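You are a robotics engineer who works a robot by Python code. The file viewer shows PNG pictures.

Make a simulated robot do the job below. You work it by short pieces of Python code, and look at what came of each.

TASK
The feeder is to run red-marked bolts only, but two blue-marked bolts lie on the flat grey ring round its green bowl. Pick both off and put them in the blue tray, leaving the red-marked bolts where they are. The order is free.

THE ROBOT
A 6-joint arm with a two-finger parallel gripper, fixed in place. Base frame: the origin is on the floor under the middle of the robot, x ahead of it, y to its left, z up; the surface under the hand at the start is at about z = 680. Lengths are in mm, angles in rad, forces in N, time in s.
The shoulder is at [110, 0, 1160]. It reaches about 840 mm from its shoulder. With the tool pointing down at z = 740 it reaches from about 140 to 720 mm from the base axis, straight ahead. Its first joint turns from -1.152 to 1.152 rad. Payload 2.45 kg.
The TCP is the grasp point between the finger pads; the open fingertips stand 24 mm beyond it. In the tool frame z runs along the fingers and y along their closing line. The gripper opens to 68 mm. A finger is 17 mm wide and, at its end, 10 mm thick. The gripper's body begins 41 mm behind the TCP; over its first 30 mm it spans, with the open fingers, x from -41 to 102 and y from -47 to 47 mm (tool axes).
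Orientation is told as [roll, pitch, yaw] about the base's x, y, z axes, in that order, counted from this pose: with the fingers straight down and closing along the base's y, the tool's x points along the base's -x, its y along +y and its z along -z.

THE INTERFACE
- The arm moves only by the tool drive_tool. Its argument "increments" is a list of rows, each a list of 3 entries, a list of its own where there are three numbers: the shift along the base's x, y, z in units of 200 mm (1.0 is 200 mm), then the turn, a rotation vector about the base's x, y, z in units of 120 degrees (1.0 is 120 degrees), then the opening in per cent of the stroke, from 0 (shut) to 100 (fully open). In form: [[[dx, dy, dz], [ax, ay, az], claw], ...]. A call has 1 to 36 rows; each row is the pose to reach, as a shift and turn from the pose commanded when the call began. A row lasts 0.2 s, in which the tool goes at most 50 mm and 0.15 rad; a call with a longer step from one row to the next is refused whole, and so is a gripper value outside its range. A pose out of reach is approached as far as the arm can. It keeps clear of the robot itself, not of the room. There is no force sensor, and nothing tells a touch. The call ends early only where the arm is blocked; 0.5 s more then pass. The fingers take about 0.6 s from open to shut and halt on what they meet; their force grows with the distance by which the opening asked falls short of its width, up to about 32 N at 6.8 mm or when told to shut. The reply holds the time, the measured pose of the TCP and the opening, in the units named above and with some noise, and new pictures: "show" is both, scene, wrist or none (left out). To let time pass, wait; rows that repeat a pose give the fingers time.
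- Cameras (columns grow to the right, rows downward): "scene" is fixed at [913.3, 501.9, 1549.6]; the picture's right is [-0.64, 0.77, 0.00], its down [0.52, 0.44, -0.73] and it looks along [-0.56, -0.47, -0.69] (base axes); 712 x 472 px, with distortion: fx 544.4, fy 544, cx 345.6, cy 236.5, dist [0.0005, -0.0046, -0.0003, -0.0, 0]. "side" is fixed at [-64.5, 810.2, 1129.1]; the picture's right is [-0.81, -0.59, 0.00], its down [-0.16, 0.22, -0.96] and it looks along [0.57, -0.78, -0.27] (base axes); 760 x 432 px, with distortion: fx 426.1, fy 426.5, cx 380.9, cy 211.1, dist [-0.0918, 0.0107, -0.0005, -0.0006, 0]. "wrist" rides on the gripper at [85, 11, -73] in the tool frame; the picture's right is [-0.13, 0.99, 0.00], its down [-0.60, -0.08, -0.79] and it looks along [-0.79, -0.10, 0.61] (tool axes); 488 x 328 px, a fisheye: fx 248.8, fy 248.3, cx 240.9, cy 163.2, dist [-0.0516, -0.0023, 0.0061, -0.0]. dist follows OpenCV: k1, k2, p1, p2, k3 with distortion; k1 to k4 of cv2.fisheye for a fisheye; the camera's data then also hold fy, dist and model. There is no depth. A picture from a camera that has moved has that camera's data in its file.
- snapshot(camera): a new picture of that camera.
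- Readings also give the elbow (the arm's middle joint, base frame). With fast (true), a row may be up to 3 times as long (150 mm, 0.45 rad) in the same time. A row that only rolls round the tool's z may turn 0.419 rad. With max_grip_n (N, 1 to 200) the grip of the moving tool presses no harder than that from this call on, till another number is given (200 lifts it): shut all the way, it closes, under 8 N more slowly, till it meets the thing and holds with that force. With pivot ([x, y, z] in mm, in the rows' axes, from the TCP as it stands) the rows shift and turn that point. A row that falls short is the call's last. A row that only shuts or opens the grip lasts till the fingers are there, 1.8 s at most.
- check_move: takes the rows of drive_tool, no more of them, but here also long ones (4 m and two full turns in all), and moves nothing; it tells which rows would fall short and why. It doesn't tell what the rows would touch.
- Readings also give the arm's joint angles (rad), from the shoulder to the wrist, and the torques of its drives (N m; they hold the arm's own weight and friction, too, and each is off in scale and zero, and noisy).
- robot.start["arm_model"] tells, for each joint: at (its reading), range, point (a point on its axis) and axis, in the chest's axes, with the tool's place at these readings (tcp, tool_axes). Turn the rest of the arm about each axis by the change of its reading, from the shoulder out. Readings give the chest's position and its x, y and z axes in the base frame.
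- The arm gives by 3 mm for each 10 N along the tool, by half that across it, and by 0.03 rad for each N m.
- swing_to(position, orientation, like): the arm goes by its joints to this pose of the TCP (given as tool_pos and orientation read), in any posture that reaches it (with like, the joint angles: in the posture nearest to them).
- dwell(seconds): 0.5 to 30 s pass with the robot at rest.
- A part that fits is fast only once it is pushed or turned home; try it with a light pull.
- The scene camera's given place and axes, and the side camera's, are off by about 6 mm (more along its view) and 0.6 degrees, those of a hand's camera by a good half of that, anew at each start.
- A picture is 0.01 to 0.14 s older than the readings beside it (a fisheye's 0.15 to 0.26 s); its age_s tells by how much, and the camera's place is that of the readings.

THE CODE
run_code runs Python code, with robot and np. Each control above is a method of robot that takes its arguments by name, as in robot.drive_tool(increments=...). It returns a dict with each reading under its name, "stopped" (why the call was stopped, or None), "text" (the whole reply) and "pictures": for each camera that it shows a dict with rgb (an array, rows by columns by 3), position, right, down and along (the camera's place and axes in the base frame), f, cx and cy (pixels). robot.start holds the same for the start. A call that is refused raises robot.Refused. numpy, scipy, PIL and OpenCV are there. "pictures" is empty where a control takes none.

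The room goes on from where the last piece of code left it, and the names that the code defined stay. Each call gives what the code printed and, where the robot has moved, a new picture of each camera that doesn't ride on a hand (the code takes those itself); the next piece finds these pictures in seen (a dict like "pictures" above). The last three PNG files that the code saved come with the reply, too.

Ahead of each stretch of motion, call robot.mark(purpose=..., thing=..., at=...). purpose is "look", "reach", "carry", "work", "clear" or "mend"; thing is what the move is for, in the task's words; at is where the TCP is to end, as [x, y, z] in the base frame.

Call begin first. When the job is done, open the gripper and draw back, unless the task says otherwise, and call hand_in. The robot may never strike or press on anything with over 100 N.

Request:
begin()

```text
The code runs in /workdir/runs/start0.
time: 0.0
tool_pos: [438.8, -54.1, 1166.5]
orientation: [0.0, -0.001, -0.001]
gripper_width: 68.1
joint angles: [0.164, -0.04, 0.0, 2.094, 0.0, 1.087, -0.164]
joint torques: [0.25, -5.44, -0.6, -4.79, -0.1, -0.04, -0.1]
elbow: [126.4, -4.3, 1476.6]
chest position: [110.1, -0.1, 1159.8]
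chest axes: [[1.0, 0.0, 0.0], [0.0, 1.0, 0.0], [0.0, 0.0, 1.0]]
at 0 s; pictures: scene, side
```

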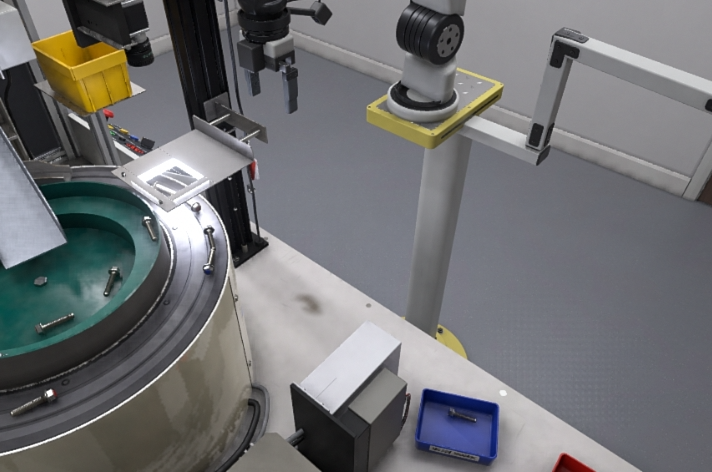

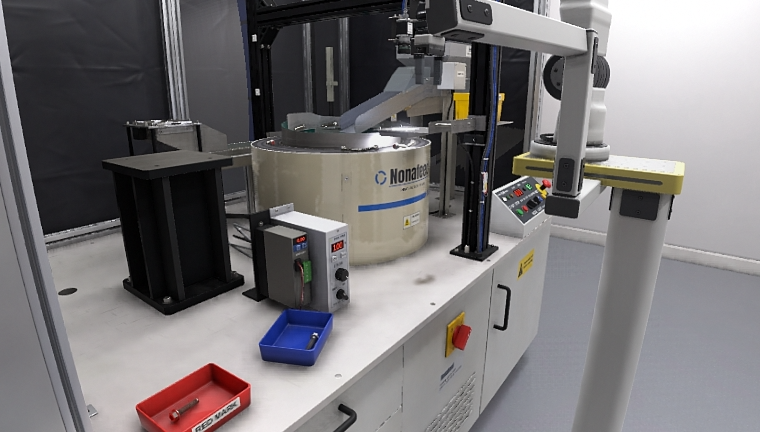

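```python
import cv2, json
from PIL import Image
print(robot.start.keys())
print({k:v for k,v in robot.start.items() if k not in('pictures',)})
for n,p in robot.start['pictures'].items():
    print(n,{k:v for k,v in p.items() if k!='rgb'})
sc=robot.start['pictures']['scene']['rgb']
def crop(rgb,x0,y0,x1,y1,s,name):
    im=cv2.resize(rgb[y0:y1,x0:x1],None,fx=s,fy=s,interpolation=cv2.INTER_CUBIC)
    Image.fromarray(im).save(name)
crop(sc,110,150,270,310,6,'a.png')
crop(sc,0,270,200,472,5,'b.png')
w=robot.snapshot(camera='wrist')
print(w.keys())
pw=w['pictures']['wrist']
print({k:v for k,v in pw.items() if k!='rgb'})
crop(pw['rgb'],0,0,488,328,2,'c.png')
```

```text
dict_keys(['stopped', 'text', 'time', 'tool_pos', 'orientation', 'gripper_width', 'joint angles', 'joint torques', 'elbow', 'chest position', 'chest axes', 'pictures', 'arm_model'])
{'stopped': None, 'text': 'time: 0.0\ntool_pos: [438.8, -54.1, 1166.5]\norientation: [0.0, -0.001, -0.001]\ngripper_width: 68.1\njoint angles: [0.164, -0.04, 0.0, 2.094, 0.0, 1.087, -0.164]\njoint torques: [0.25, -5.44, -0.6, -4.79, -0.1, -0.04, -0.1]\nelbow: [126.4, -4.3, 1476.6]\nchest position: [110.1, -0.1, 1159.8]\nchest axes: [[1.0, 0.0, 0.0], [0.0, 1.0, 0.0], [0.0, 0.0, 1.0]]', 'time': 0.0, 'tool_pos': [438.8, -54.1, 1166.5], 'orientation': [0.0, -0.001, -0.001], 'gripper_width': 68.1, 'joint angles': [0.164, -0.04, 0.0, 2.094, 0.0, 1.087, -0.164], 'joint torques': [0.25, -5.44, -0.6, -4.79, -0.1, -0.04, -0.1], 'elbow': [126.4, -4.3, 1476.6], 'chest position': [110.1, -0.1, 1159.8], 'chest axes': [[1.0, 0.0, 0.0], [0.0, 1.0, 0.0], [0.0, 0.0, 1.0]], 'arm_model': {'at': [0.16424, -0.04067, 0.0, 2.09422, -0.00017, 1.08804, -0.16424], 'range': [[-1.11701, 1.11701], [-0.31416, 2.70526], [0.0, 0.0], [0.03491, 2.56563], [-2.86234,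 2.86234], [-2.00713, 2.00713], [-3.00197, 3.00197]], 'point': [[0.0, 0.0, -118.0], [0.0, 0.0, 0.0], [-3.8, 0.6, 95.0], [15.6, -2.6, 317.7], [124.6, -20.7, 292.1], [328.6, -54.5, 183.7], [328.5, -54.5, 117.7]], 'axis': [[0.0, 0.0, -1.0], [0.1636, 0.9865, 0.0], [0.0, 0.0, 0.0], [0.1636, 0.9865, 0.0], [0.8738, -0.1449, -0.4643], [0.1635, 0.9865, -0.0001], [0.0, -0.0001, -1.0]], 'slides': [False, False, False, False, False, False, False], 'tcp': [328.5, -54.5, 6.7], 'tool_axes': [[-1.0, 0.0, 0.0], [0.0, 1.0, -0.0001], [0.0, -0.0001, -1.0]]}}
scene {'position': array([ 913.3,  501.9, 1549.6]), 'right': array([-0.6433,  0.7657,  0.    ]), 'down': array([ 0.5249,  0.441 , -0.728 ]), 'along': array([-0.5574, -0.4683, -0.6856]), 'f': 544.4, 'cx': 345.6, 'cy': 236.5, 'fy': 544.0, 'dist': array([ 0.0005, -0.0046, -0.0003, -0.    ,  0.    ]), 'model': 'radial', 'age_s': 0.114}
wrist {'position': array([ 353.1,  -44.7, 1238.9]), 'right': array([1.288e-01, 9.917e-01, 5.000e-04]), 'down': array([ 0.6034, -0.0787,  0.7936]), 'along': array([ 0.787 , -0.1019, -0.6085]), 'f': 248.8, 'cx': 240.9, 'cy': 163.2, 'fy': 248.3, 'dist': array([-0.0516, -0.0023,  0.0061, -0.    ]), 'model': 'fisheye', 'age_s': 0.249}
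side {'position': array([ -64.5,  810.2, 1129.1]), 'right': array([-0.8054, -0.5927,  0.    ]), 'down': array([-0.1614,  0.2193, -0.9622]), 'along': array([ 0.5704, -0.775 , -0.2722]), 'f': 426.1, 'cx': 380.9, 'cy': 211.1, 'fy': 426.5, 'dist': array([-0.0918,  0.0107, -0.0005, -0.0006,  0.    ]), 'model': 'radial', 'age_s': 0.134}
dict_keys(['stopped', 'text', 'taken', 'pictures'])
{'position': array([ 353.1,  -44.7, 1238.9]), 'right': array([1.288e-01, 9.917e-01, 5.000e-04]), 'down': array([ 0.6034, -0.0787,  0.7936]), 'along': array([ 0.787 , -0.1019, -0.6085]), 'f': 248.8, 'cx': 240.9, 'cy': 163.2, 'fy': 248.3, 'dist': array([-0.0516, -0.0023,  0.0061, -0.    ]), 'model': 'fisheye', 'age_s': 0.249}
at 0 s; pictures: a.png, b.png, c.png
```

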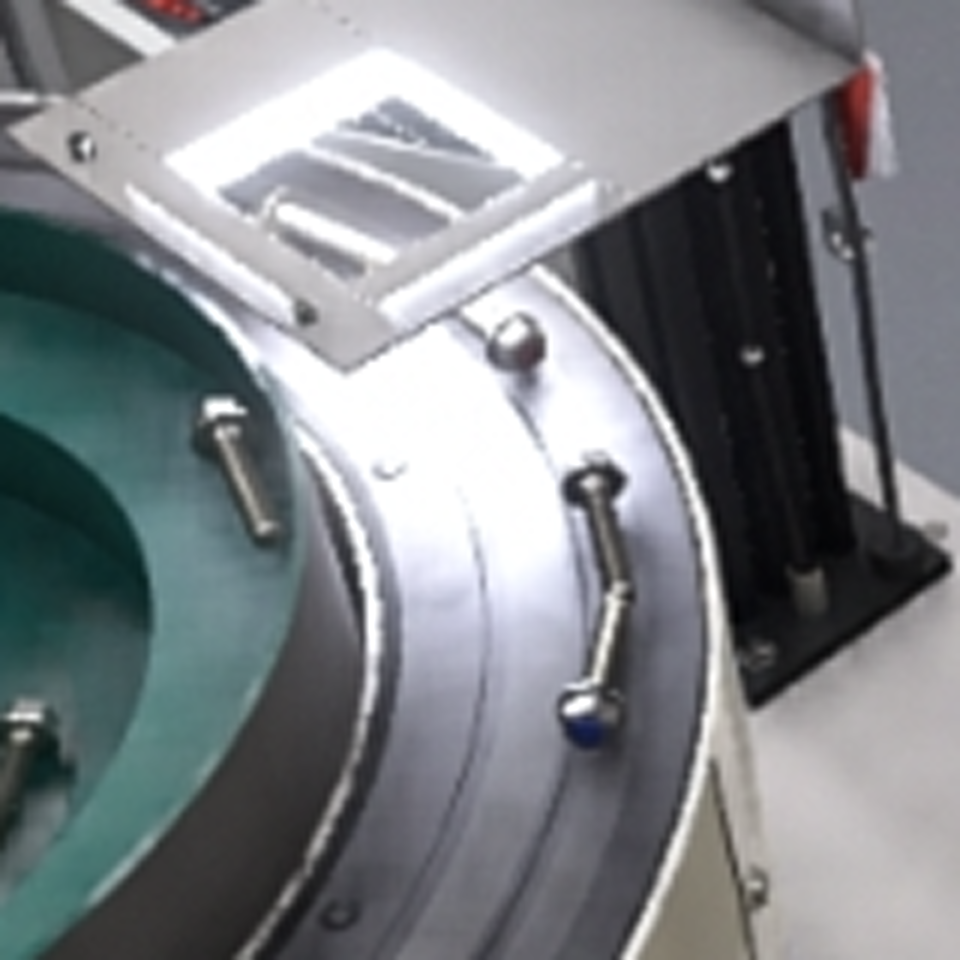

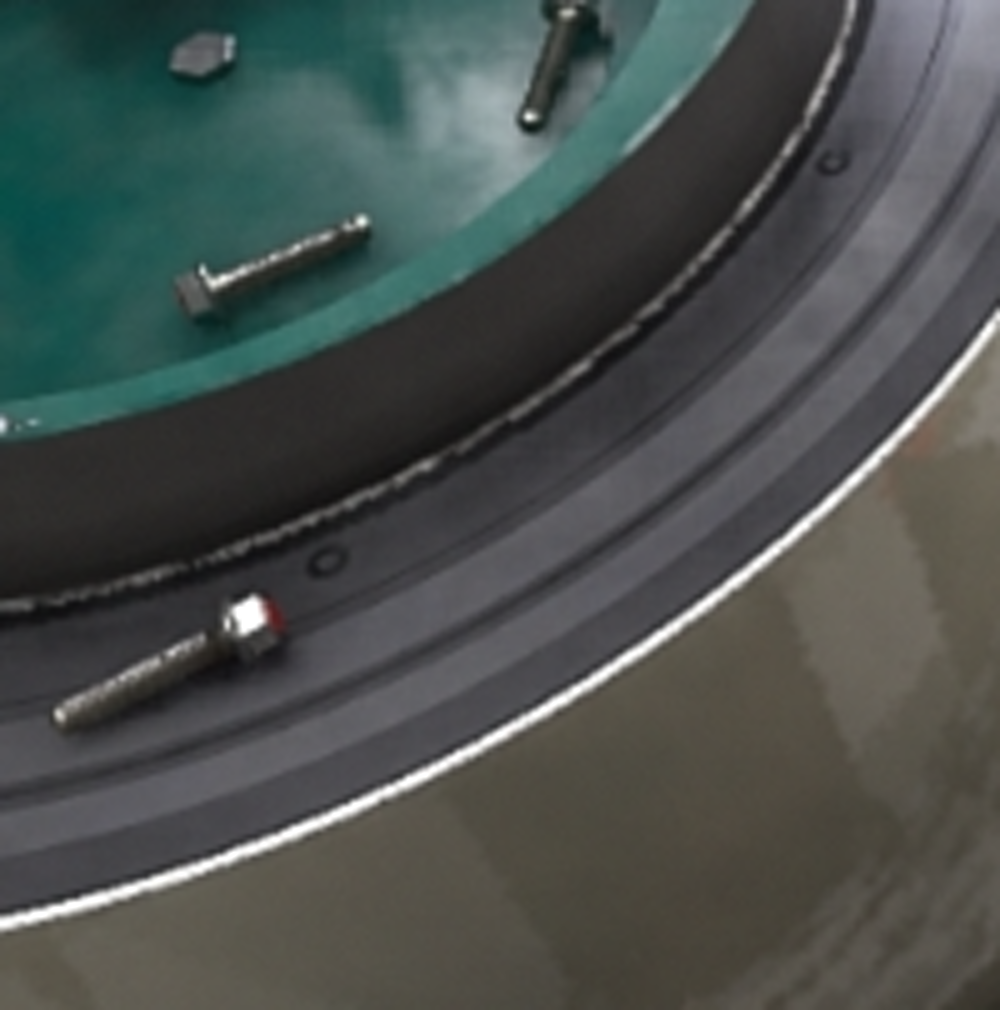

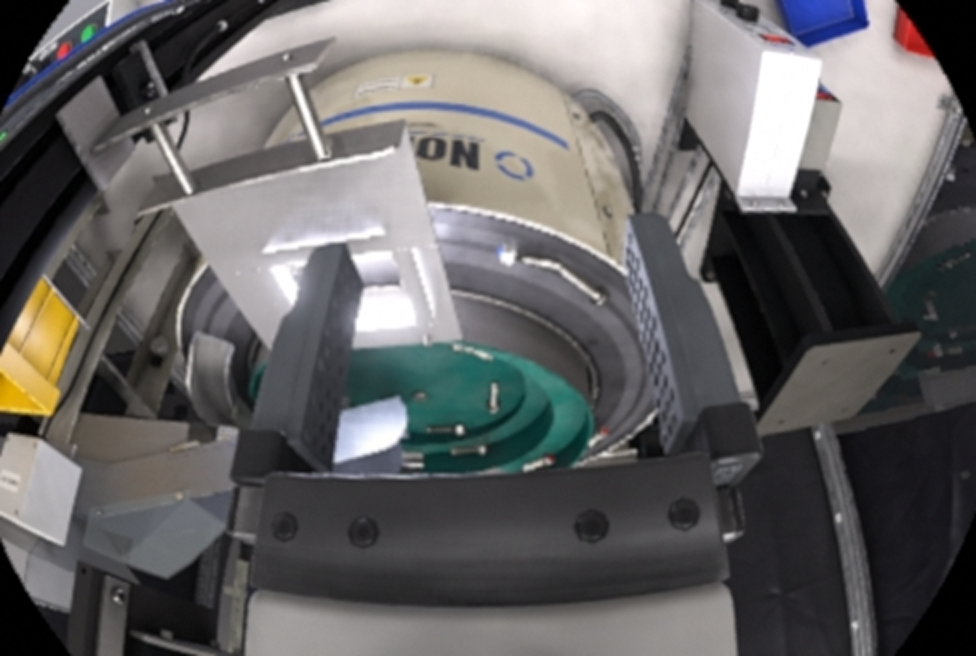

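```python
def ray(p,u,v):
    K=np.array([[p['f'],0,p['cx']],[0,p['fy'],p['cy']],[0,0,1.]])
    pt=np.array([[[u,v]]],float)
    if p['model']=='fisheye': n=cv2.fisheye.undistortPoints(pt,K,np.array(p['dist'],float))[0,0]
    else: n=cv2.undistortPoints(pt,K,np.array(p['dist'],float))[0,0]
    d=n[0]*np.array(p['right'])+n[1]*np.array(p['down'])+np.array(p['along'])
    return np.array(p['position'],float),d/np.linalg.norm(d)
def proj(p,X):
    X=np.atleast_2d(np.array(X,float))-p['position']
    c=np.stack([X@p['right'],X@p['down'],X@p['along']],1)
    K=np.array([[p['f'],0,p['cx']],[0,p['fy'],p['cy']],[0,0,1.]])
    if p['model']=='fisheye':
        r=np.hypot(c[:,0],c[:,1]);th=np.arctan2(r,c[:,2]);k=p['dist']
        td=th*(1+k[0]*th**2+k[1]*th**4+k[2]*th**6+k[3]*th**8)
        return np.stack([p['cx']+p['f']*td*c[:,0]/r,p['cy']+p['fy']*td*c[:,1]/r],1)
    return cv2.projectPoints(c,np.zeros(3),np.zeros(3),K,np.array(p['dist'],float))[0][:,0]
def onz(p,u,v,z):
    o,d=ray(p,u,v);return o+d*(z-o[2])/d[2]
def tri(*obs):
    A=np.zeros((3,3));b=np.zeros(3);R=[]
    for p,u,v in obs:
        o,d=ray(p,u,v);M=np.eye(3)-np.outer(d,d);A+=M;b+=M@o;R.append((o,M))
    X=np.linalg.solve(A,b)
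    return X.round(1),[round(float(np.linalg.norm(M@(X-o))),1) for o,M in R]
S=robot.start['pictures']['scene'];D=robot.start['pictures']['side'];W0=pw
def avg(cam,n=6):
    ps=[robot.snapshot(camera=cam)['pictures'][cam] for i in range(n)]
    p=dict(ps[-1]);p['rgb']=np.mean([q['rgb'] for q in ps],0).round().astype(np.uint8);return p
S0=avg('scene');D0=avg('side');W0=avg('wrist')
crop(W0['rgb'],200,90,340,250,7,'a.png')
crop(D0['rgb'],240,90,460,180,6,'b.png')
crop(S0['rgb'],0,0,356,236,4,'c.png')
```

```text
at 0 s; pictures: a.png, b.png, c.png
```

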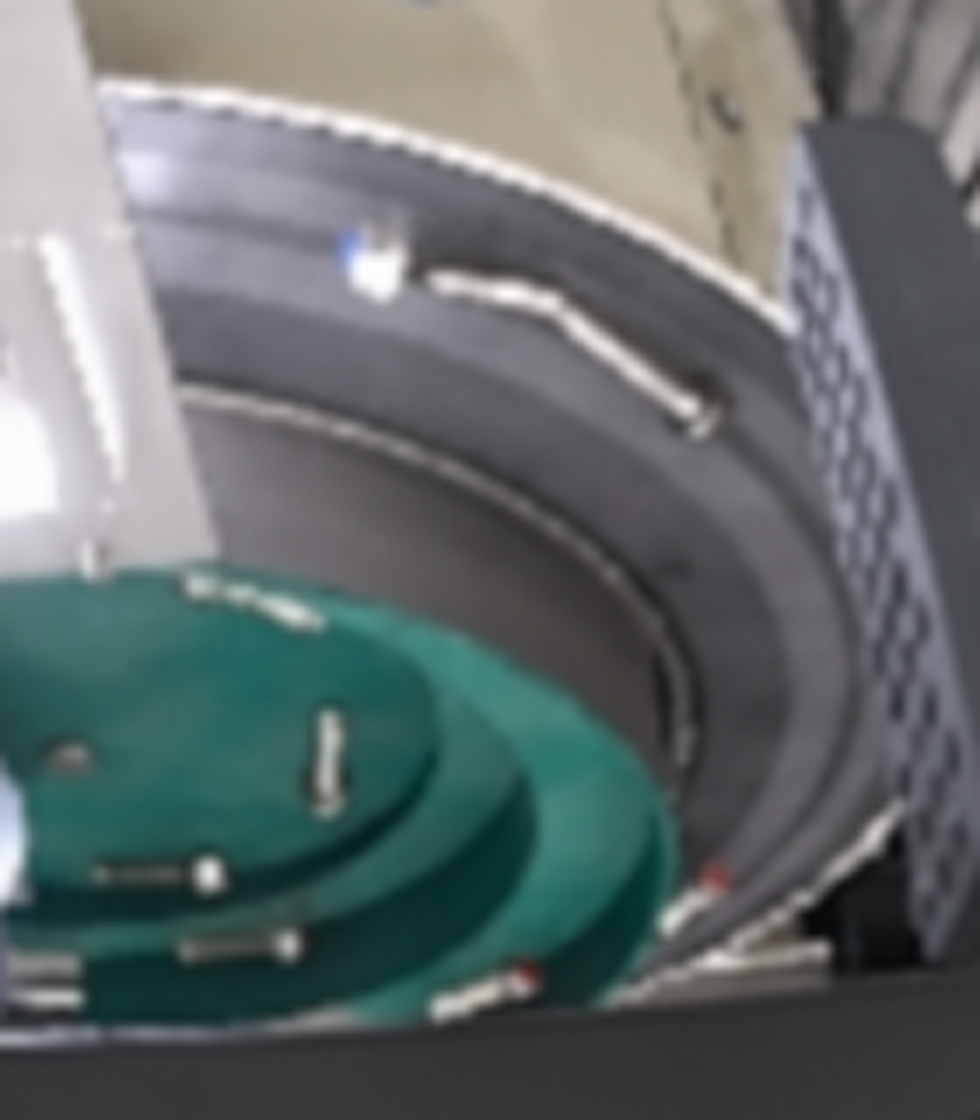

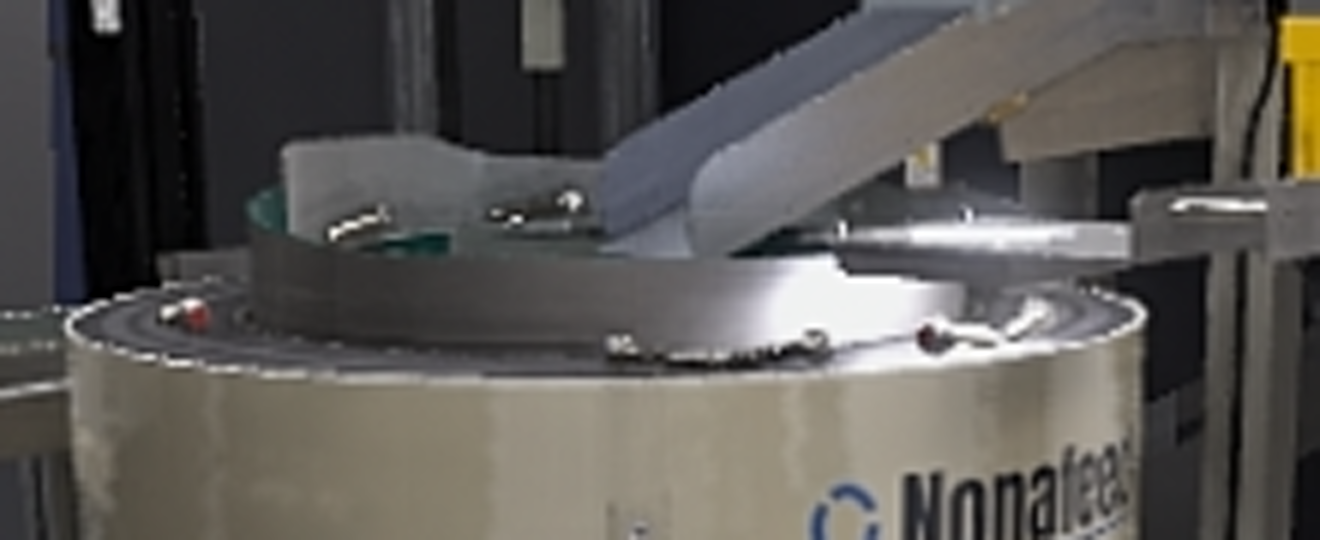

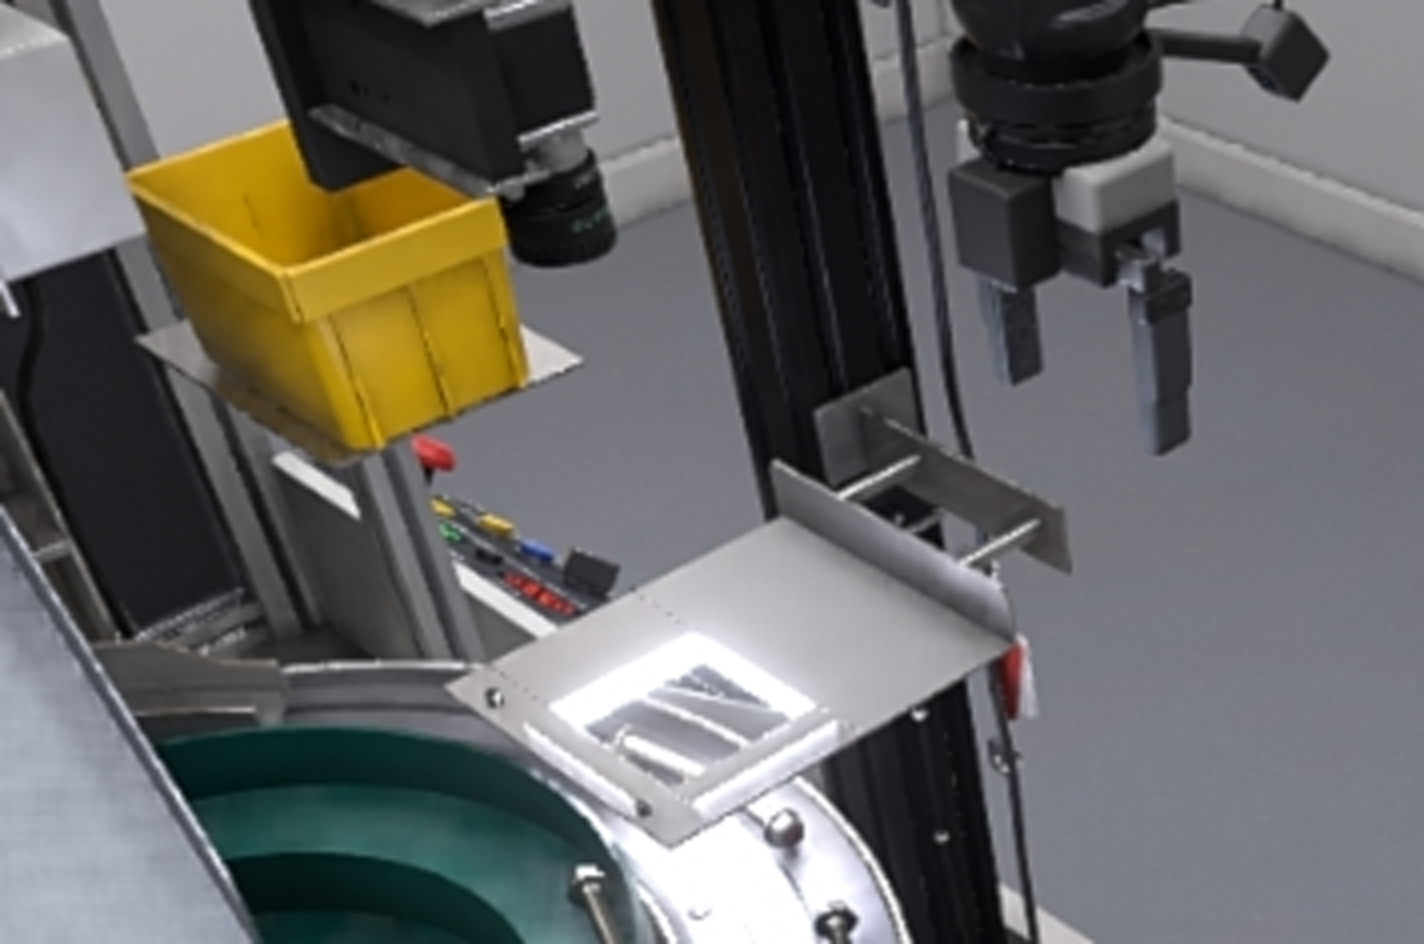

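```python
crop(S0['rgb'],180,195,240,285,12,'a.png')
crop(W0['rgb'],240,110,320,165,14,'b.png')
crop(D0['rgb'],330,130,430,165,14,'c.png')
```

```text
at 0 s; pictures: a.png, b.png, c.png
```

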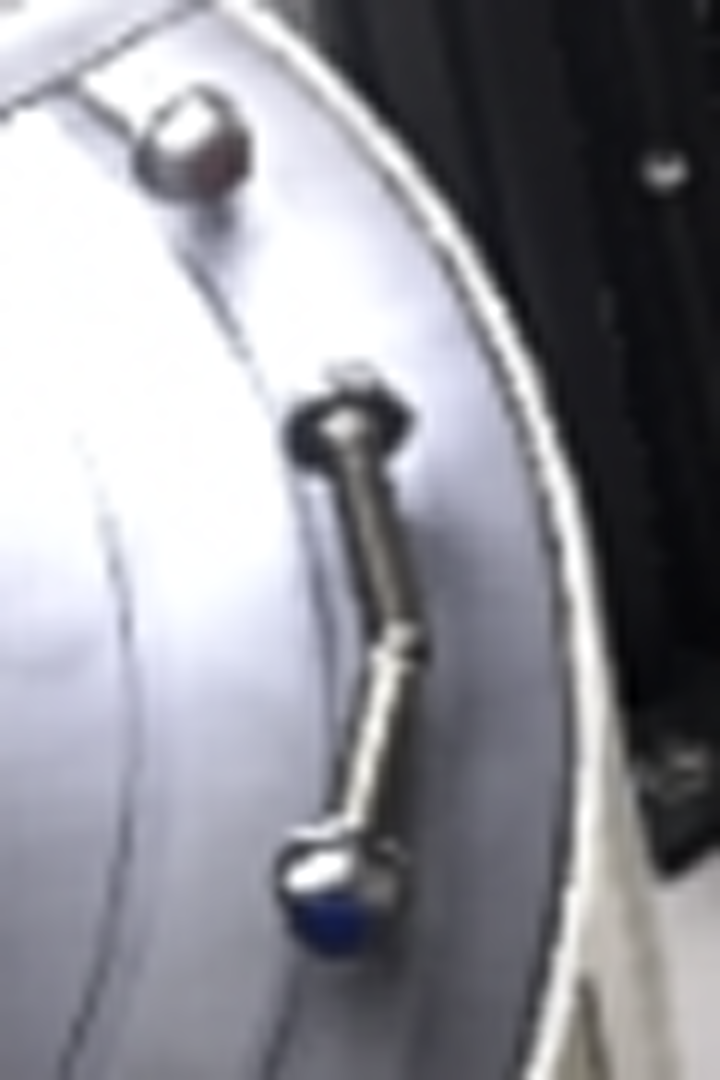

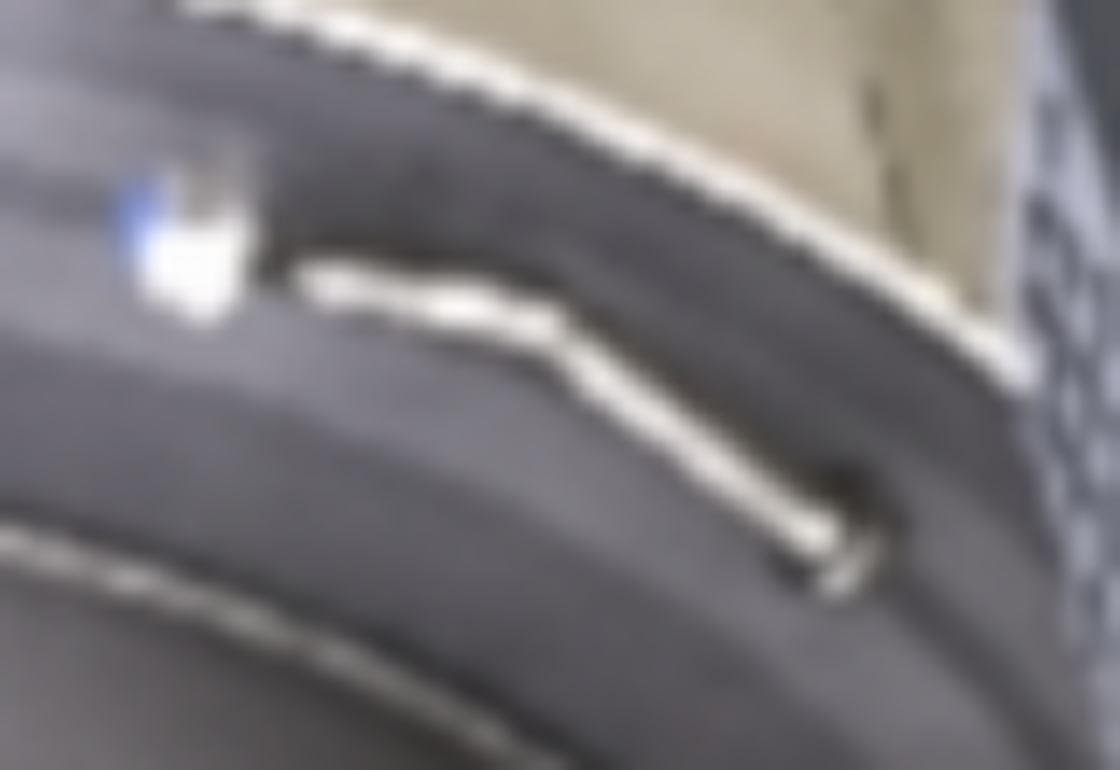

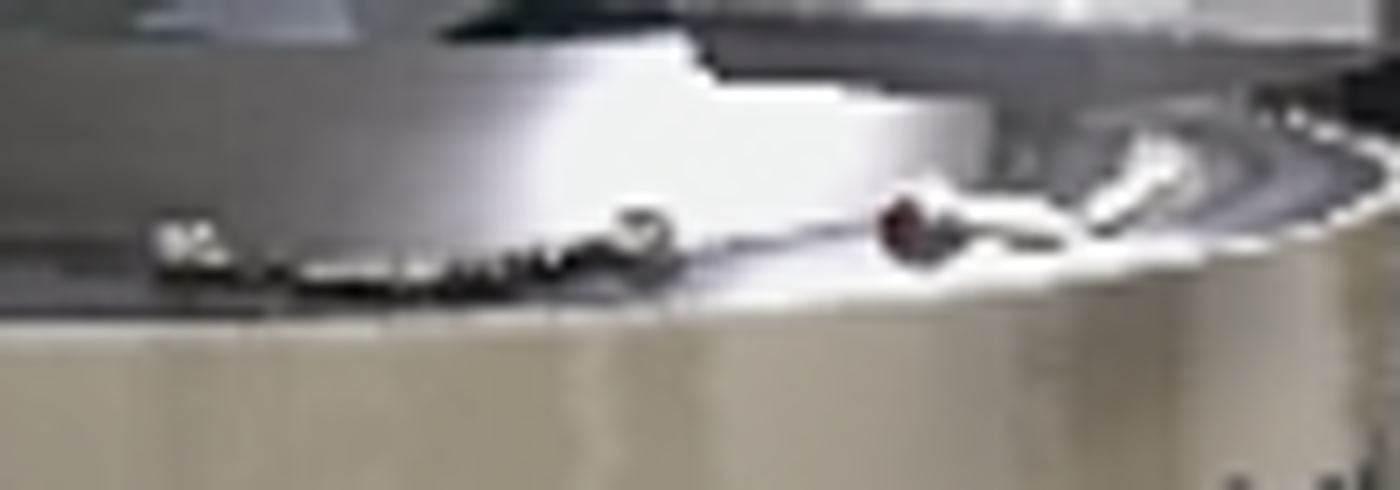

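```python
def T(name,s=None,w=None,d=None):
    o=[]
    if s:o.append((S0,*s))
    if w:o.append((W0,*w))
    if d:o.append((D0,*d))
    print(name,tri(*o), [tri(o[i],o[j]) for i in range(3) for j in range(i)] if len(o)==3 else '')
T('headA',(208,268.3),(300.2,148.1),(343.1,147.7))
T('headB',(208.7,229.1),(253.5,126.3),(375.6,146.7))
T('tip',(213,247.9),(278.8,132.4),(360.2,149.9))
T('redC',(195.6,206.8),None,(395,146))
T('redfar',(50.5,394.5),(301.5,215.5),(272,142))
T('plate corner front',(167.3,211.4),(230.7,169.5))
T('plate corner back',(253.5,160.5),(204,76))
crop(W0['rgb'],40,0,280,200,5,'a.png')
crop(S0['rgb'],270,300,620,472,4,'b.png')
crop(D0['rgb'],120,190,380,432,4,'c.png')
```

```text
headA (array([638.2,  12.6, 994.2]), [4.6, 5.2, 1.4]) [(array([637.5,  12.3, 995.3]), [4.8, 4.8]), (array([635.5,  16.6, 993.8]), [0.1, 0.1]), (array([643.3,   8.9, 993.1]), [1.1, 1.1])]
headB (array([584.8, -52.5, 993.8]), [5.9, 6.5, 2.0]) [(array([583.6, -53.2, 994.7]), [6.1, 6.1]), (array([582.2, -46.3, 993.8]), [0.2, 0.2]), (array([591.6, -58.1, 991.9]), [0.2, 0.2])]
tip (array([606. , -18.1, 988.8]), [5.7, 6.3, 3.4]) [(array([603.9, -19.2, 990.8]), [5.5, 5.5]), (array([603.2, -12.3, 989. ]), [1.8, 1.8]), (array([613.7, -22.9, 985.9]), [0.3, 0.3])]
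redC (array([ 561.6, -103.6,  992.2]), [1.2, 1.2]) 
redfar (array([881.7,  32.6, 994.8]), [3.5, 4.5, 2.9]) [(array([880. ,  31.4, 995.9]), [3.6, 3.6]), (array([879.4,  36.3, 994.7]), [1.4, 1.4]), (array([889.7,  29.8, 993.3]), [0.8, 0.8])]
plate corner front (array([ 620.9,  -89.3, 1035.9]), [6.1, 6.1]) 
plate corner back (array([ 461.7,  -83.9, 1043.9]), [11.4, 11.4])
at 0 s; pictures: a.png, b.png, c.png
```

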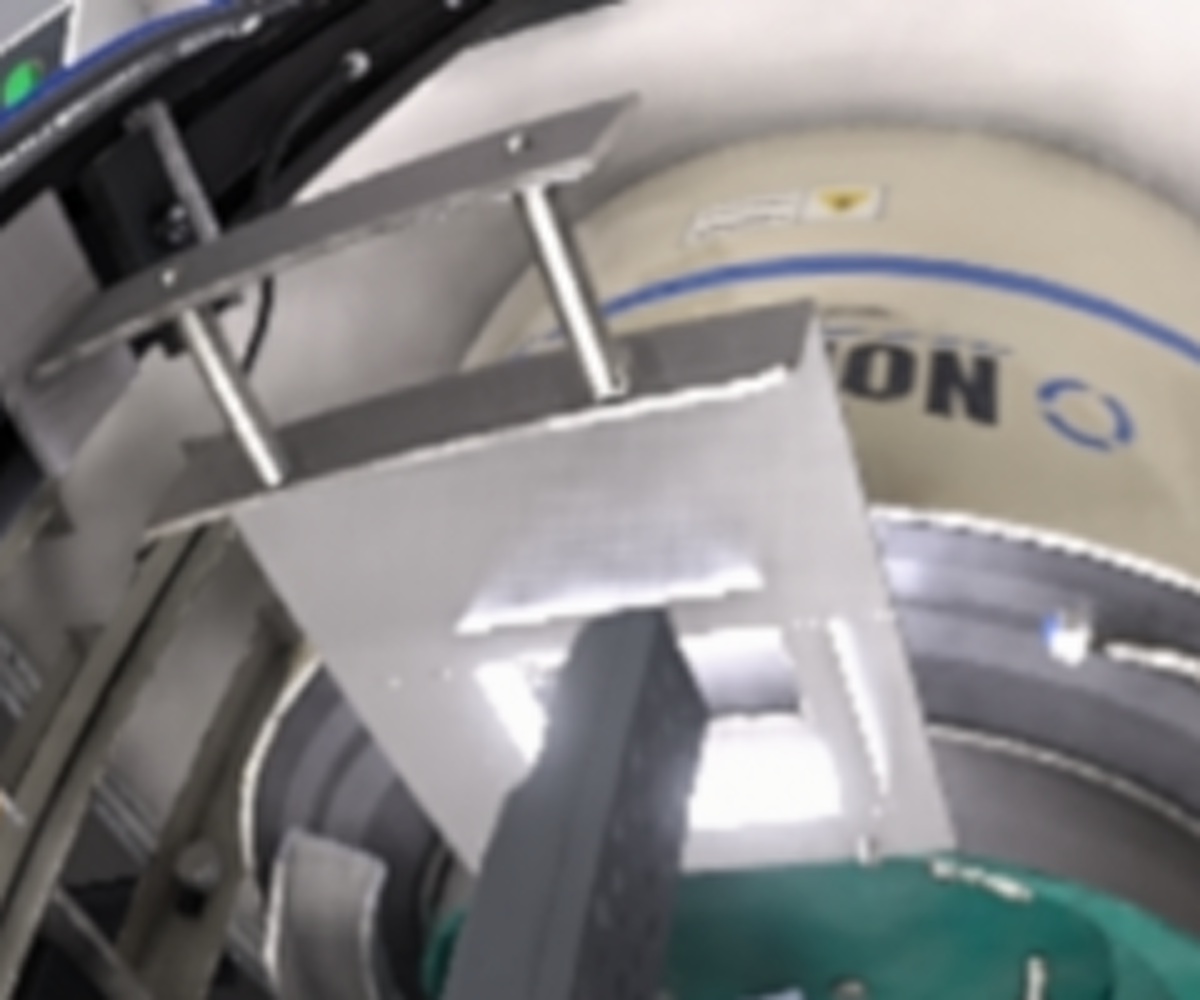

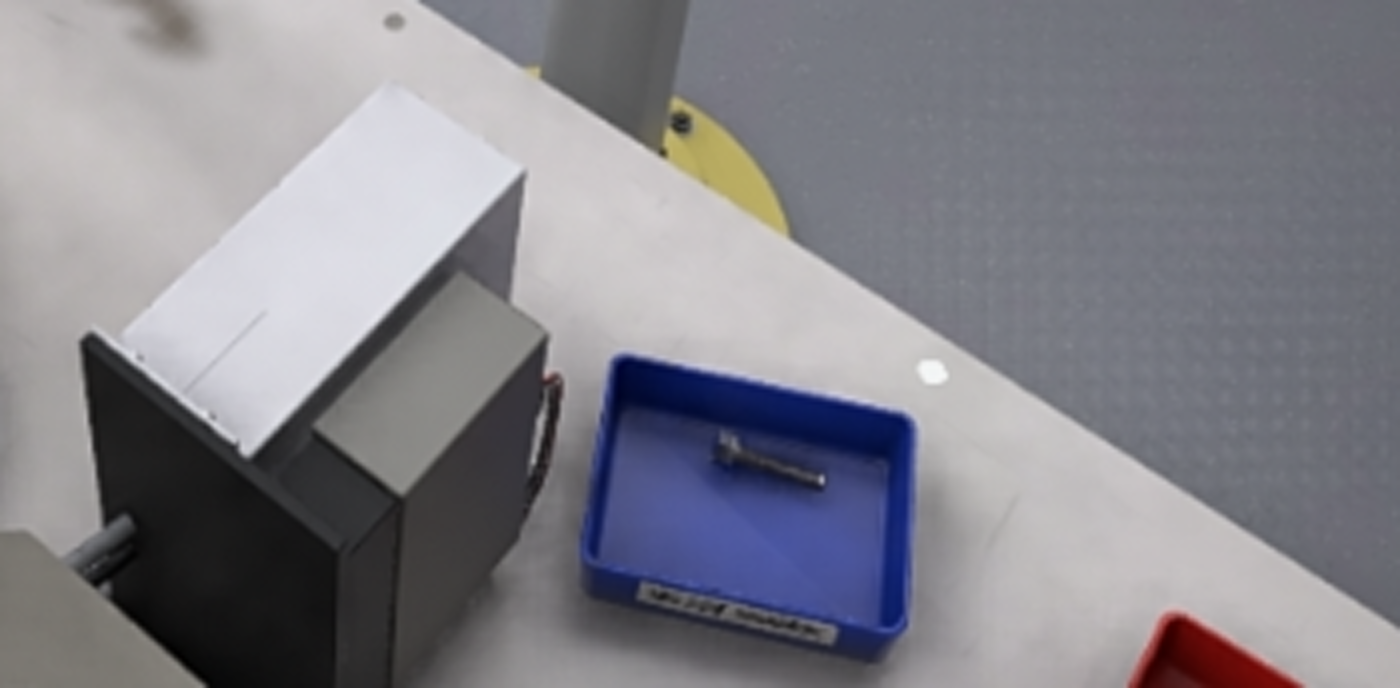

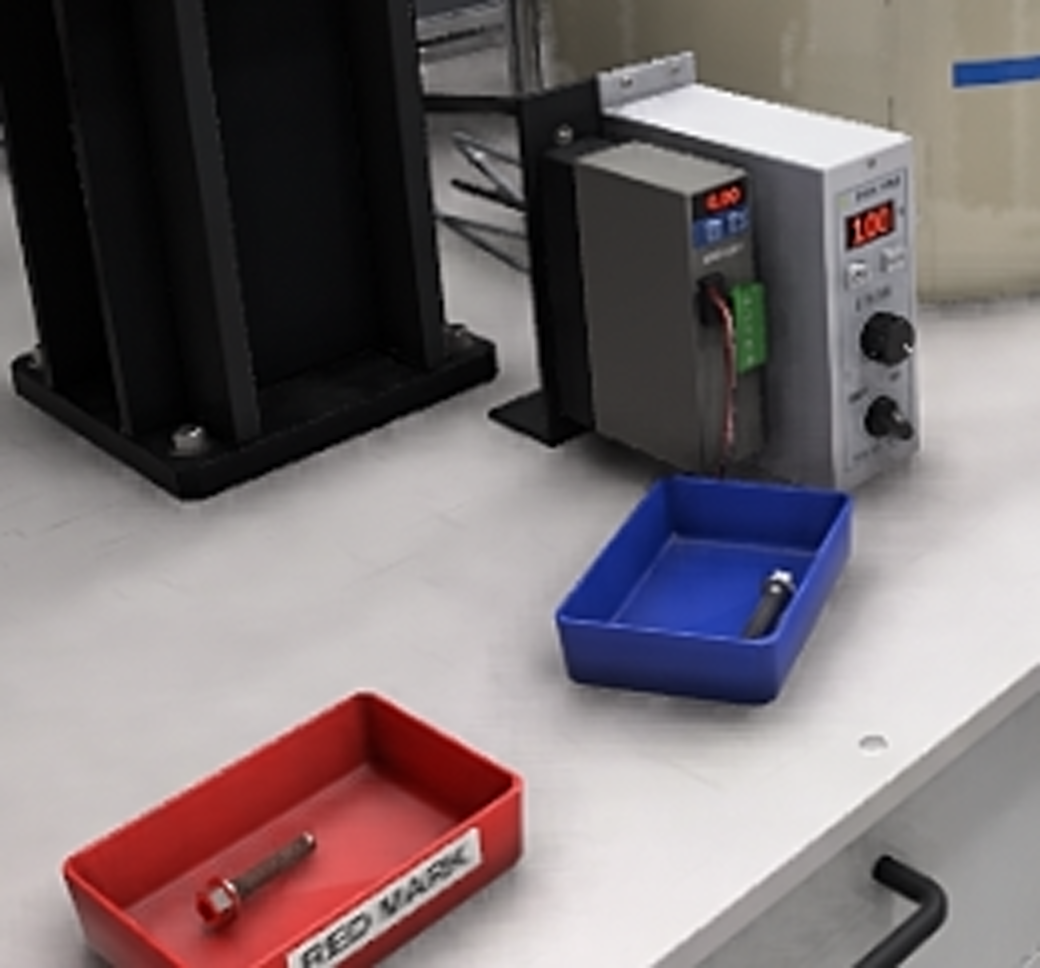

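```python
crop(D0['rgb'],330,0,560,150,6,'a.png')
crop(S0['rgb'],0,0,200,130,7,'b.png')
crop(W0['rgb'],0,130,244,328,5,'c.png')
```

```text
at 0 s; pictures: a.png, b.png, c.png
```

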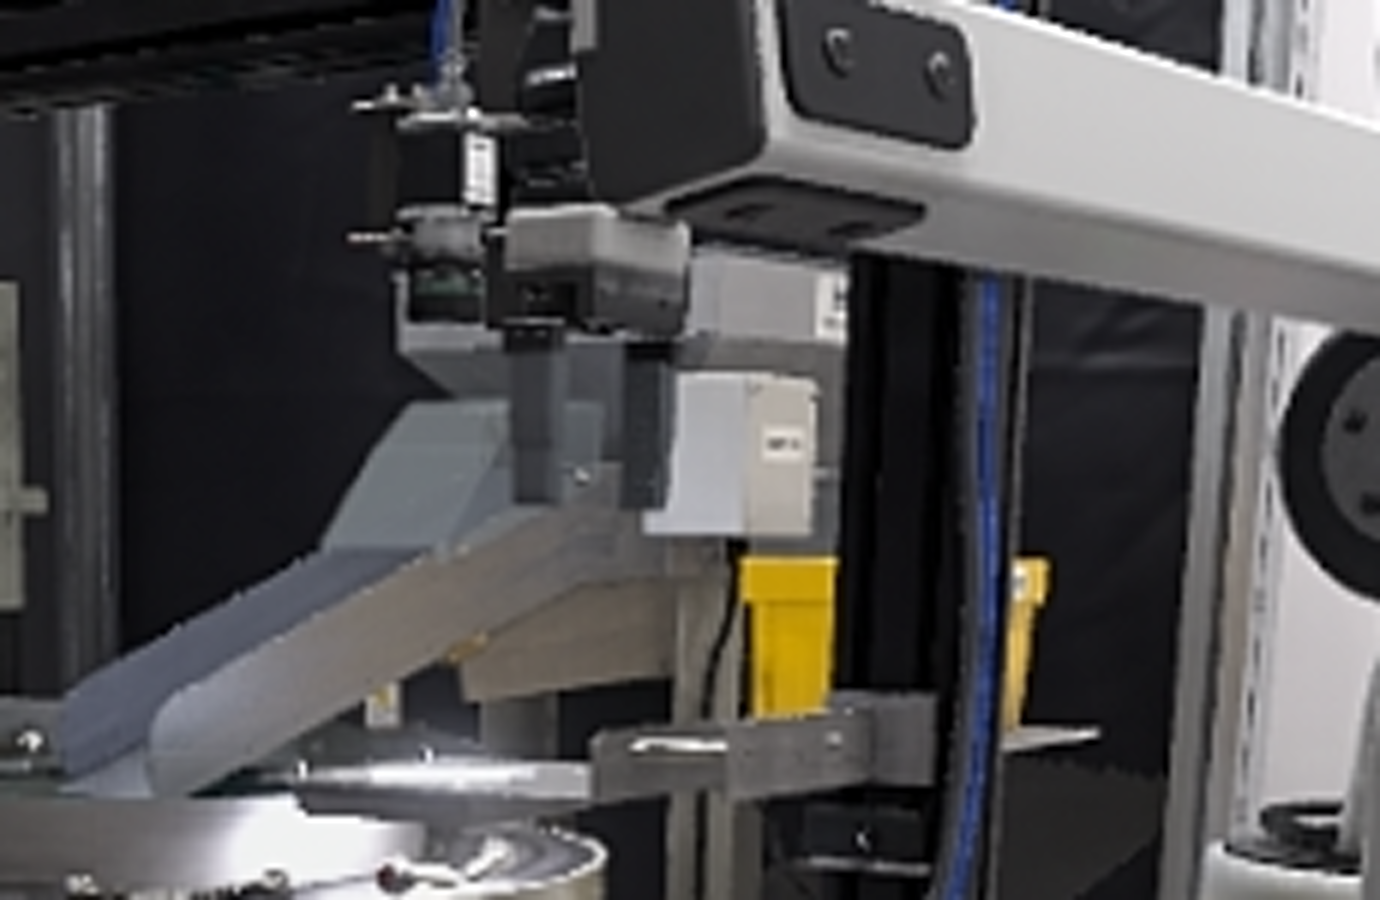

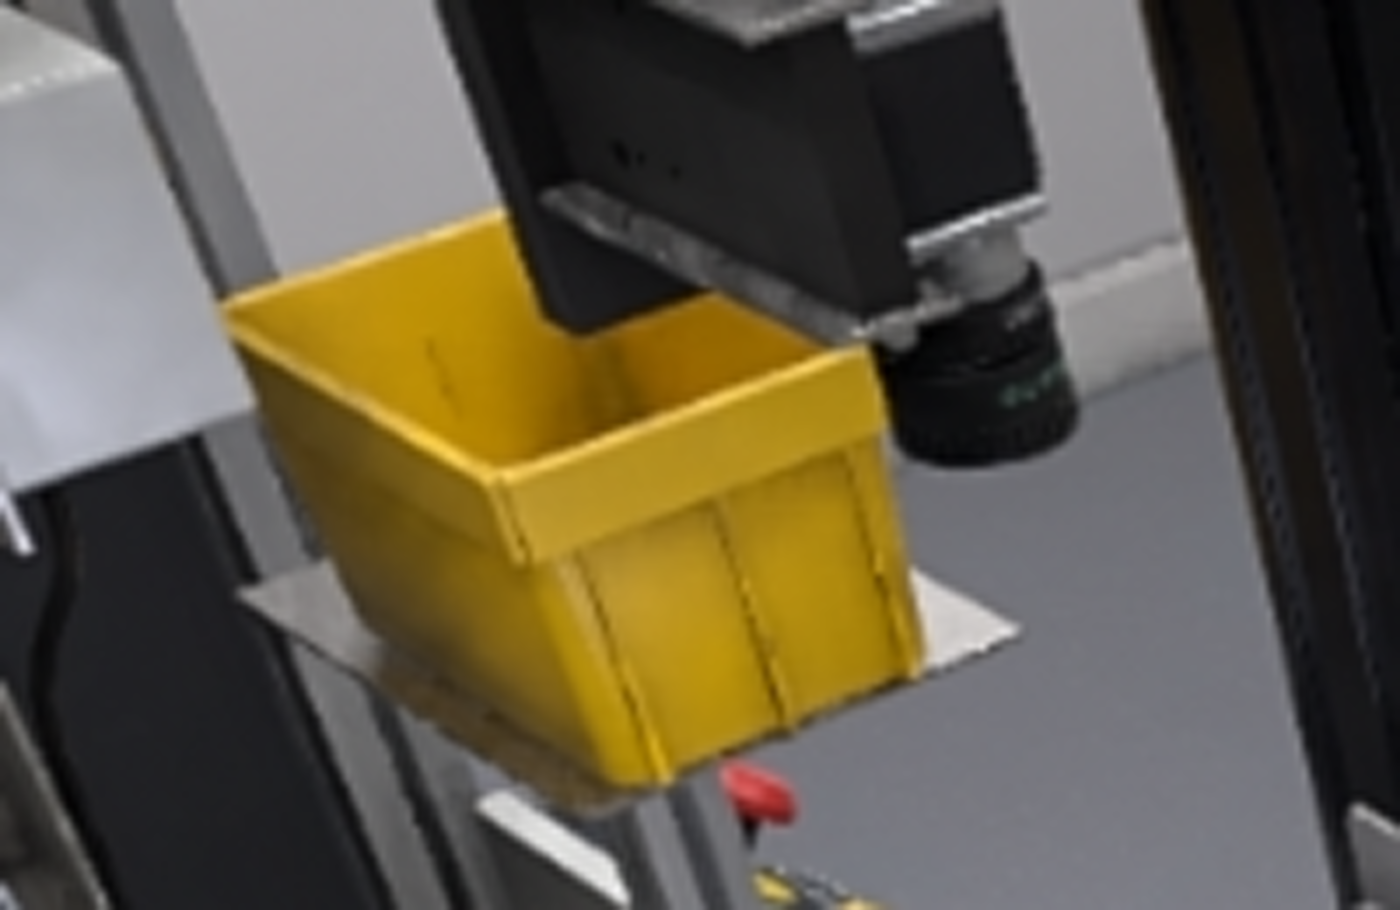

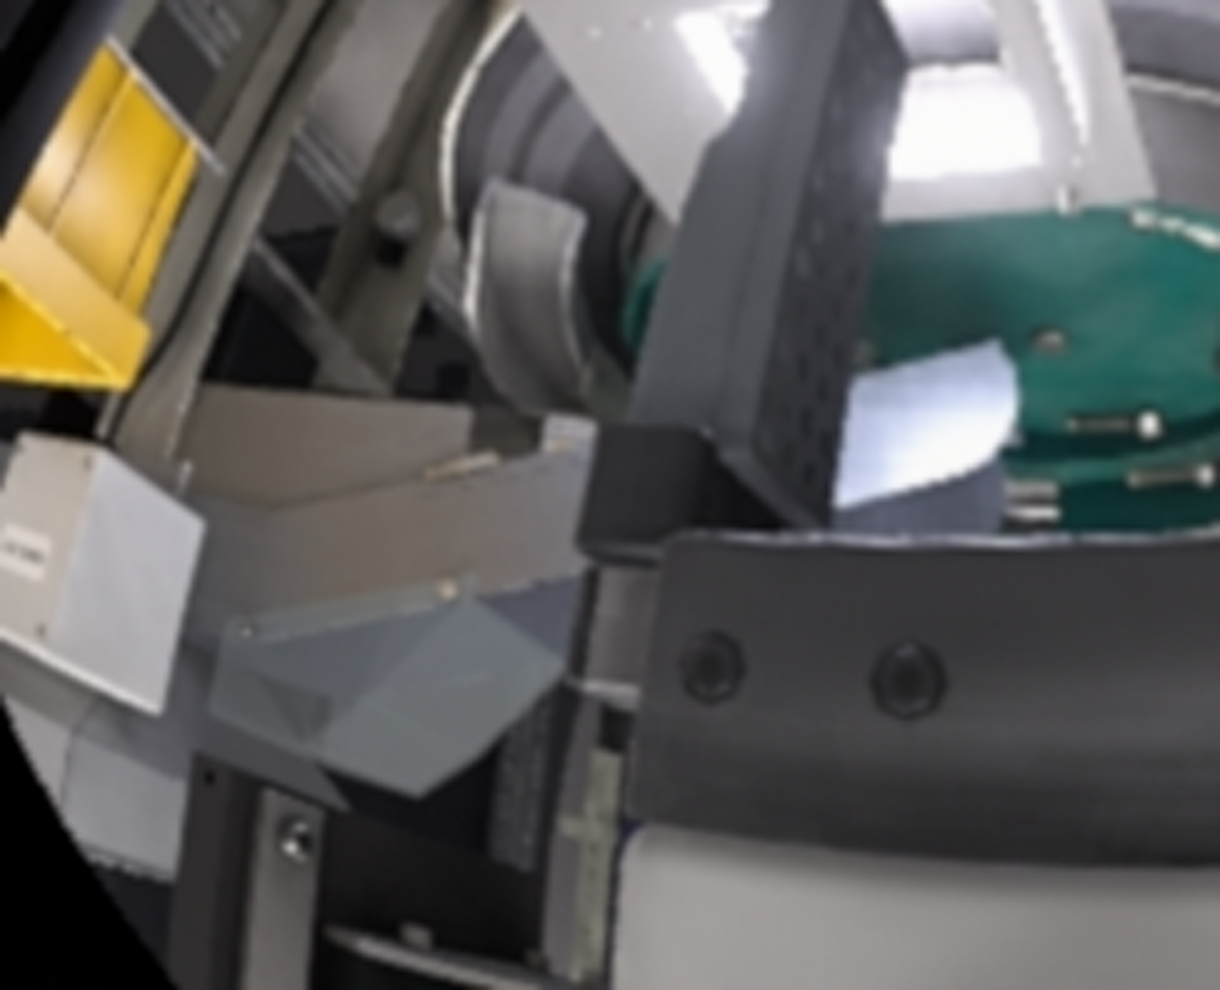

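```python
from scipy.optimize import least_squares
from scipy.spatial.transform import Rotation as Rot
def c2(x0,y0,s): return lambda X,Y:(x0+(X+.5)/s-.5,y0+(Y+.5)/s-.5)
sb=c2(270,300,4);dc=c2(120,190,4);s4=c2(0,0,4);da=c2(330,0,6);s7=c2(0,0,7);wa=c2(40,0,5);w2=c2(0,0,2)
F={
'headA':dict(s=(208,268.3),w=(300.2,148.1),d=(343.1,147.7)),
'headB':dict(s=(208.7,229.1),w=(253.5,126.3),d=(375.6,146.7)),
'tip':dict(s=(213,247.9),w=(278.8,132.4),d=(360.2,149.9)),
'redC':dict(s=(195.6,206.8),d=(395,146)),
'redfar':dict(s=(50.5,394.5),w=(301.5,215.5),d=(272,142)),
'plateF':dict(s=(167.3,211.4),w=(230.7,169.5)),
'plateB':dict(s=s4(1015,642),w=wa(812,300),d=da(597,795)),
'flangeTop':dict(s=s4(1008,600),w=wa(790,372),d=da(595,738)),
'brk':dict(s=s4(1070,572),w=wa(637,95)),
'screw':dict(s=s4(645,808),w=wa(867,850),d=da(303,768)),
't1':dict(s=sb(618,355),d=dc(853,493)),
't2':dict(s=sb(915,415),d=dc(775,643)),
't3':dict(s=sb(905,630),d=dc(557,615)),
't4':dict(s=sb(585,560),d=dc(668,478)),
'c1':dict(s=sb(393,80),d=dc(912,135),w=w2(762,53)),
'c2':dict(s=sb(525,170),d=dc(826,168),w=w2(821,60)),
'g1':dict(s=sb(548,335),d=dc(690,192)),
'g2':dict(s=sb(400,495),d=dc(577,158)),
'hole':dict(s=sb(932,372),d=dc(873,743)),
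'lens':dict(s=s7(985,420),d=da(447,320)),
'camcorner':dict(s=s7(860,335),d=da(350,238)),
'fL':dict(s=s4(1163,445),d=da(537,503),X=(438.8,-54.1+39,1142.5)),
'fR':dict(s=s4(1020,375),d=da(645,508),X=(438.8,-54.1-39,1142.5)),
}
cams0={'s':S0,'d':D0,'w':W0}
def adj(p,x):
    q=dict(p);R=Rot.from_rotvec(x[3:]).as_matrix()
    q['position']=p['position']+x[:3]
    for k in('right','down','along'):q[k]=R@p[k]
    return q
names=list(F)
X0=np.array([tri(*[(cams0[c],*F[n][c]) for c in 'sdw' if c in F[n]])[0] for n in names])
def res(x):
    cs={c:adj(cams0[c],x[6*i:6*i+6]) for i,c in enumerate('sdw')}
    P=x[18:].reshape(-1,3);r=[]
    for n,X in zip(names,P):
        for c in 'sdw':
            if c in F[n]: r+=list((proj(cs[c],X)[0]-F[n][c])/0.8)
        if 'X' in F[n]: r+=list((X-F[n]['X'])/2)
    for i,k in enumerate((1,1,.55)):
        r+=list(x[6*i:6*i+3]/(4.5*k))+list(x[6*i+3:6*i+6]/(.007*k))
    return np.array(r)
sol=least_squares(res,np.r_[np.zeros(18),X0.ravel()],loss='soft_l1',x_scale='jac')
print(sol.x[:18].reshape(3,6).round(4))
cs={c:adj(cams0[c],sol.x[6*i:6*i+6]) for i,c in enumerate('sdw')}
PT=dict(zip(names,sol.x[18:].reshape(-1,3)))
for n in names: print(n,PT[n].round(1),[ (proj(cs[c],PT[n])[0]-F[n][c]).round(1).tolist() for c in 'sdw' if c in F[n]])
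```

```text
[[ 3.6381e+00 -5.2240e-01  8.5000e-01 -3.0000e-04  1.7000e-03  1.2700e-02]
 [ 2.2450e-01 -9.8180e-01 -2.8191e+00  1.0000e-04 -2.4000e-03  0.0000e+00]
 [-3.2030e-01  1.2814e+00 -3.3814e+00  1.5000e-03  1.0000e-03 -4.0000e-04]]
headA [642.2   9.8 991.7] [[0.5, 0.1], [-0.3, -0.1], [-0.5, 0.2]]
headB [589.  -56.2 990.7] [[-0.1, -0.0], [0.2, 0.1], [0.1, 0.0]]
tip [609.4 -21.6 986.6] [[0.1, 0.6], [0.8, -0.7], [-0.0, 0.1]]
redC [ 568.7 -114.3  989.5] [[0.0, 0.3], [0.4, -0.4]]
redfar [887.1  30.7 992. ] [[0.1, 0.1], [0.1, 0.1], [-0.1, 0.3]]
plateF [ 627.8  -92.8 1031.4] [[-0.4, -0.3], [0.3, -0.3]]
plateB [ 456.7  -92.9 1030.9] [[0.6, -0.2], [-0.3, 0.5], [-0.2, 0.2]]
flangeTop [ 458.5  -94.  1053.2] [[-0.5, -0.8], [-0.2, 0.6], [0.2, -0.2]]
brk [ 407.8 -113.6 1031.1] [[0.1, 0.0], [-0.0, 0.0]]
screw [ 621.5 -116.6 1033.5] [[-0.3, -0.5], [-0.5, -0.0], [0.2, -0.6]]
t1 [445.2 274.6 716.4] [[-0.0, -0.1], [-0.1, 0.0]]
t2 [386.8 386.  716. ] [[0.0, 0.1], [0.1, -0.0]]
t3 [473.  429.5 717.8] [[0.1, 0.1], [0.2, -0.1]]
t4 [529.7 317.3 715.3] [[-0.1, -0.1], [-0.2, 0.1]]
c1 [486.7 176.9 864.9] [[-0.5, 0.1], [-0.0, -0.0], [0.5, -0.4]]
c2 [485.8 242.3 864.4] [[0.2, -0.3], [-0.2, 0.2], [-0.3, 0.2]]
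g1 [533.3 288.1 855.2] [[-0.1, -0.3], [-0.4, 0.2]]
g2 [617.6 287.5 856.5] [[0.0, 0.1], [0.1, -0.1]]
hole [341.7 376.9 681.7] [[0.1, 0.4], [0.3, -0.2]]
lens [ 572.  -157.3 1225. ] [[-0.0, 0.1], [0.1, -0.2]]
camcorner [ 604.4 -131.8 1259.9] [[-0.0, 0.3], [0.3, -0.7]]
fL [ 439.1  -15.4 1143.5] [[0.1, -0.0], [-0.0, 0.4]]
fR [ 438.1  -93.2 1143.3] [[-0.1, 0.0], [-0.2, 0.2]]
at 0 s; pictures: none, as the robot has not moved
```

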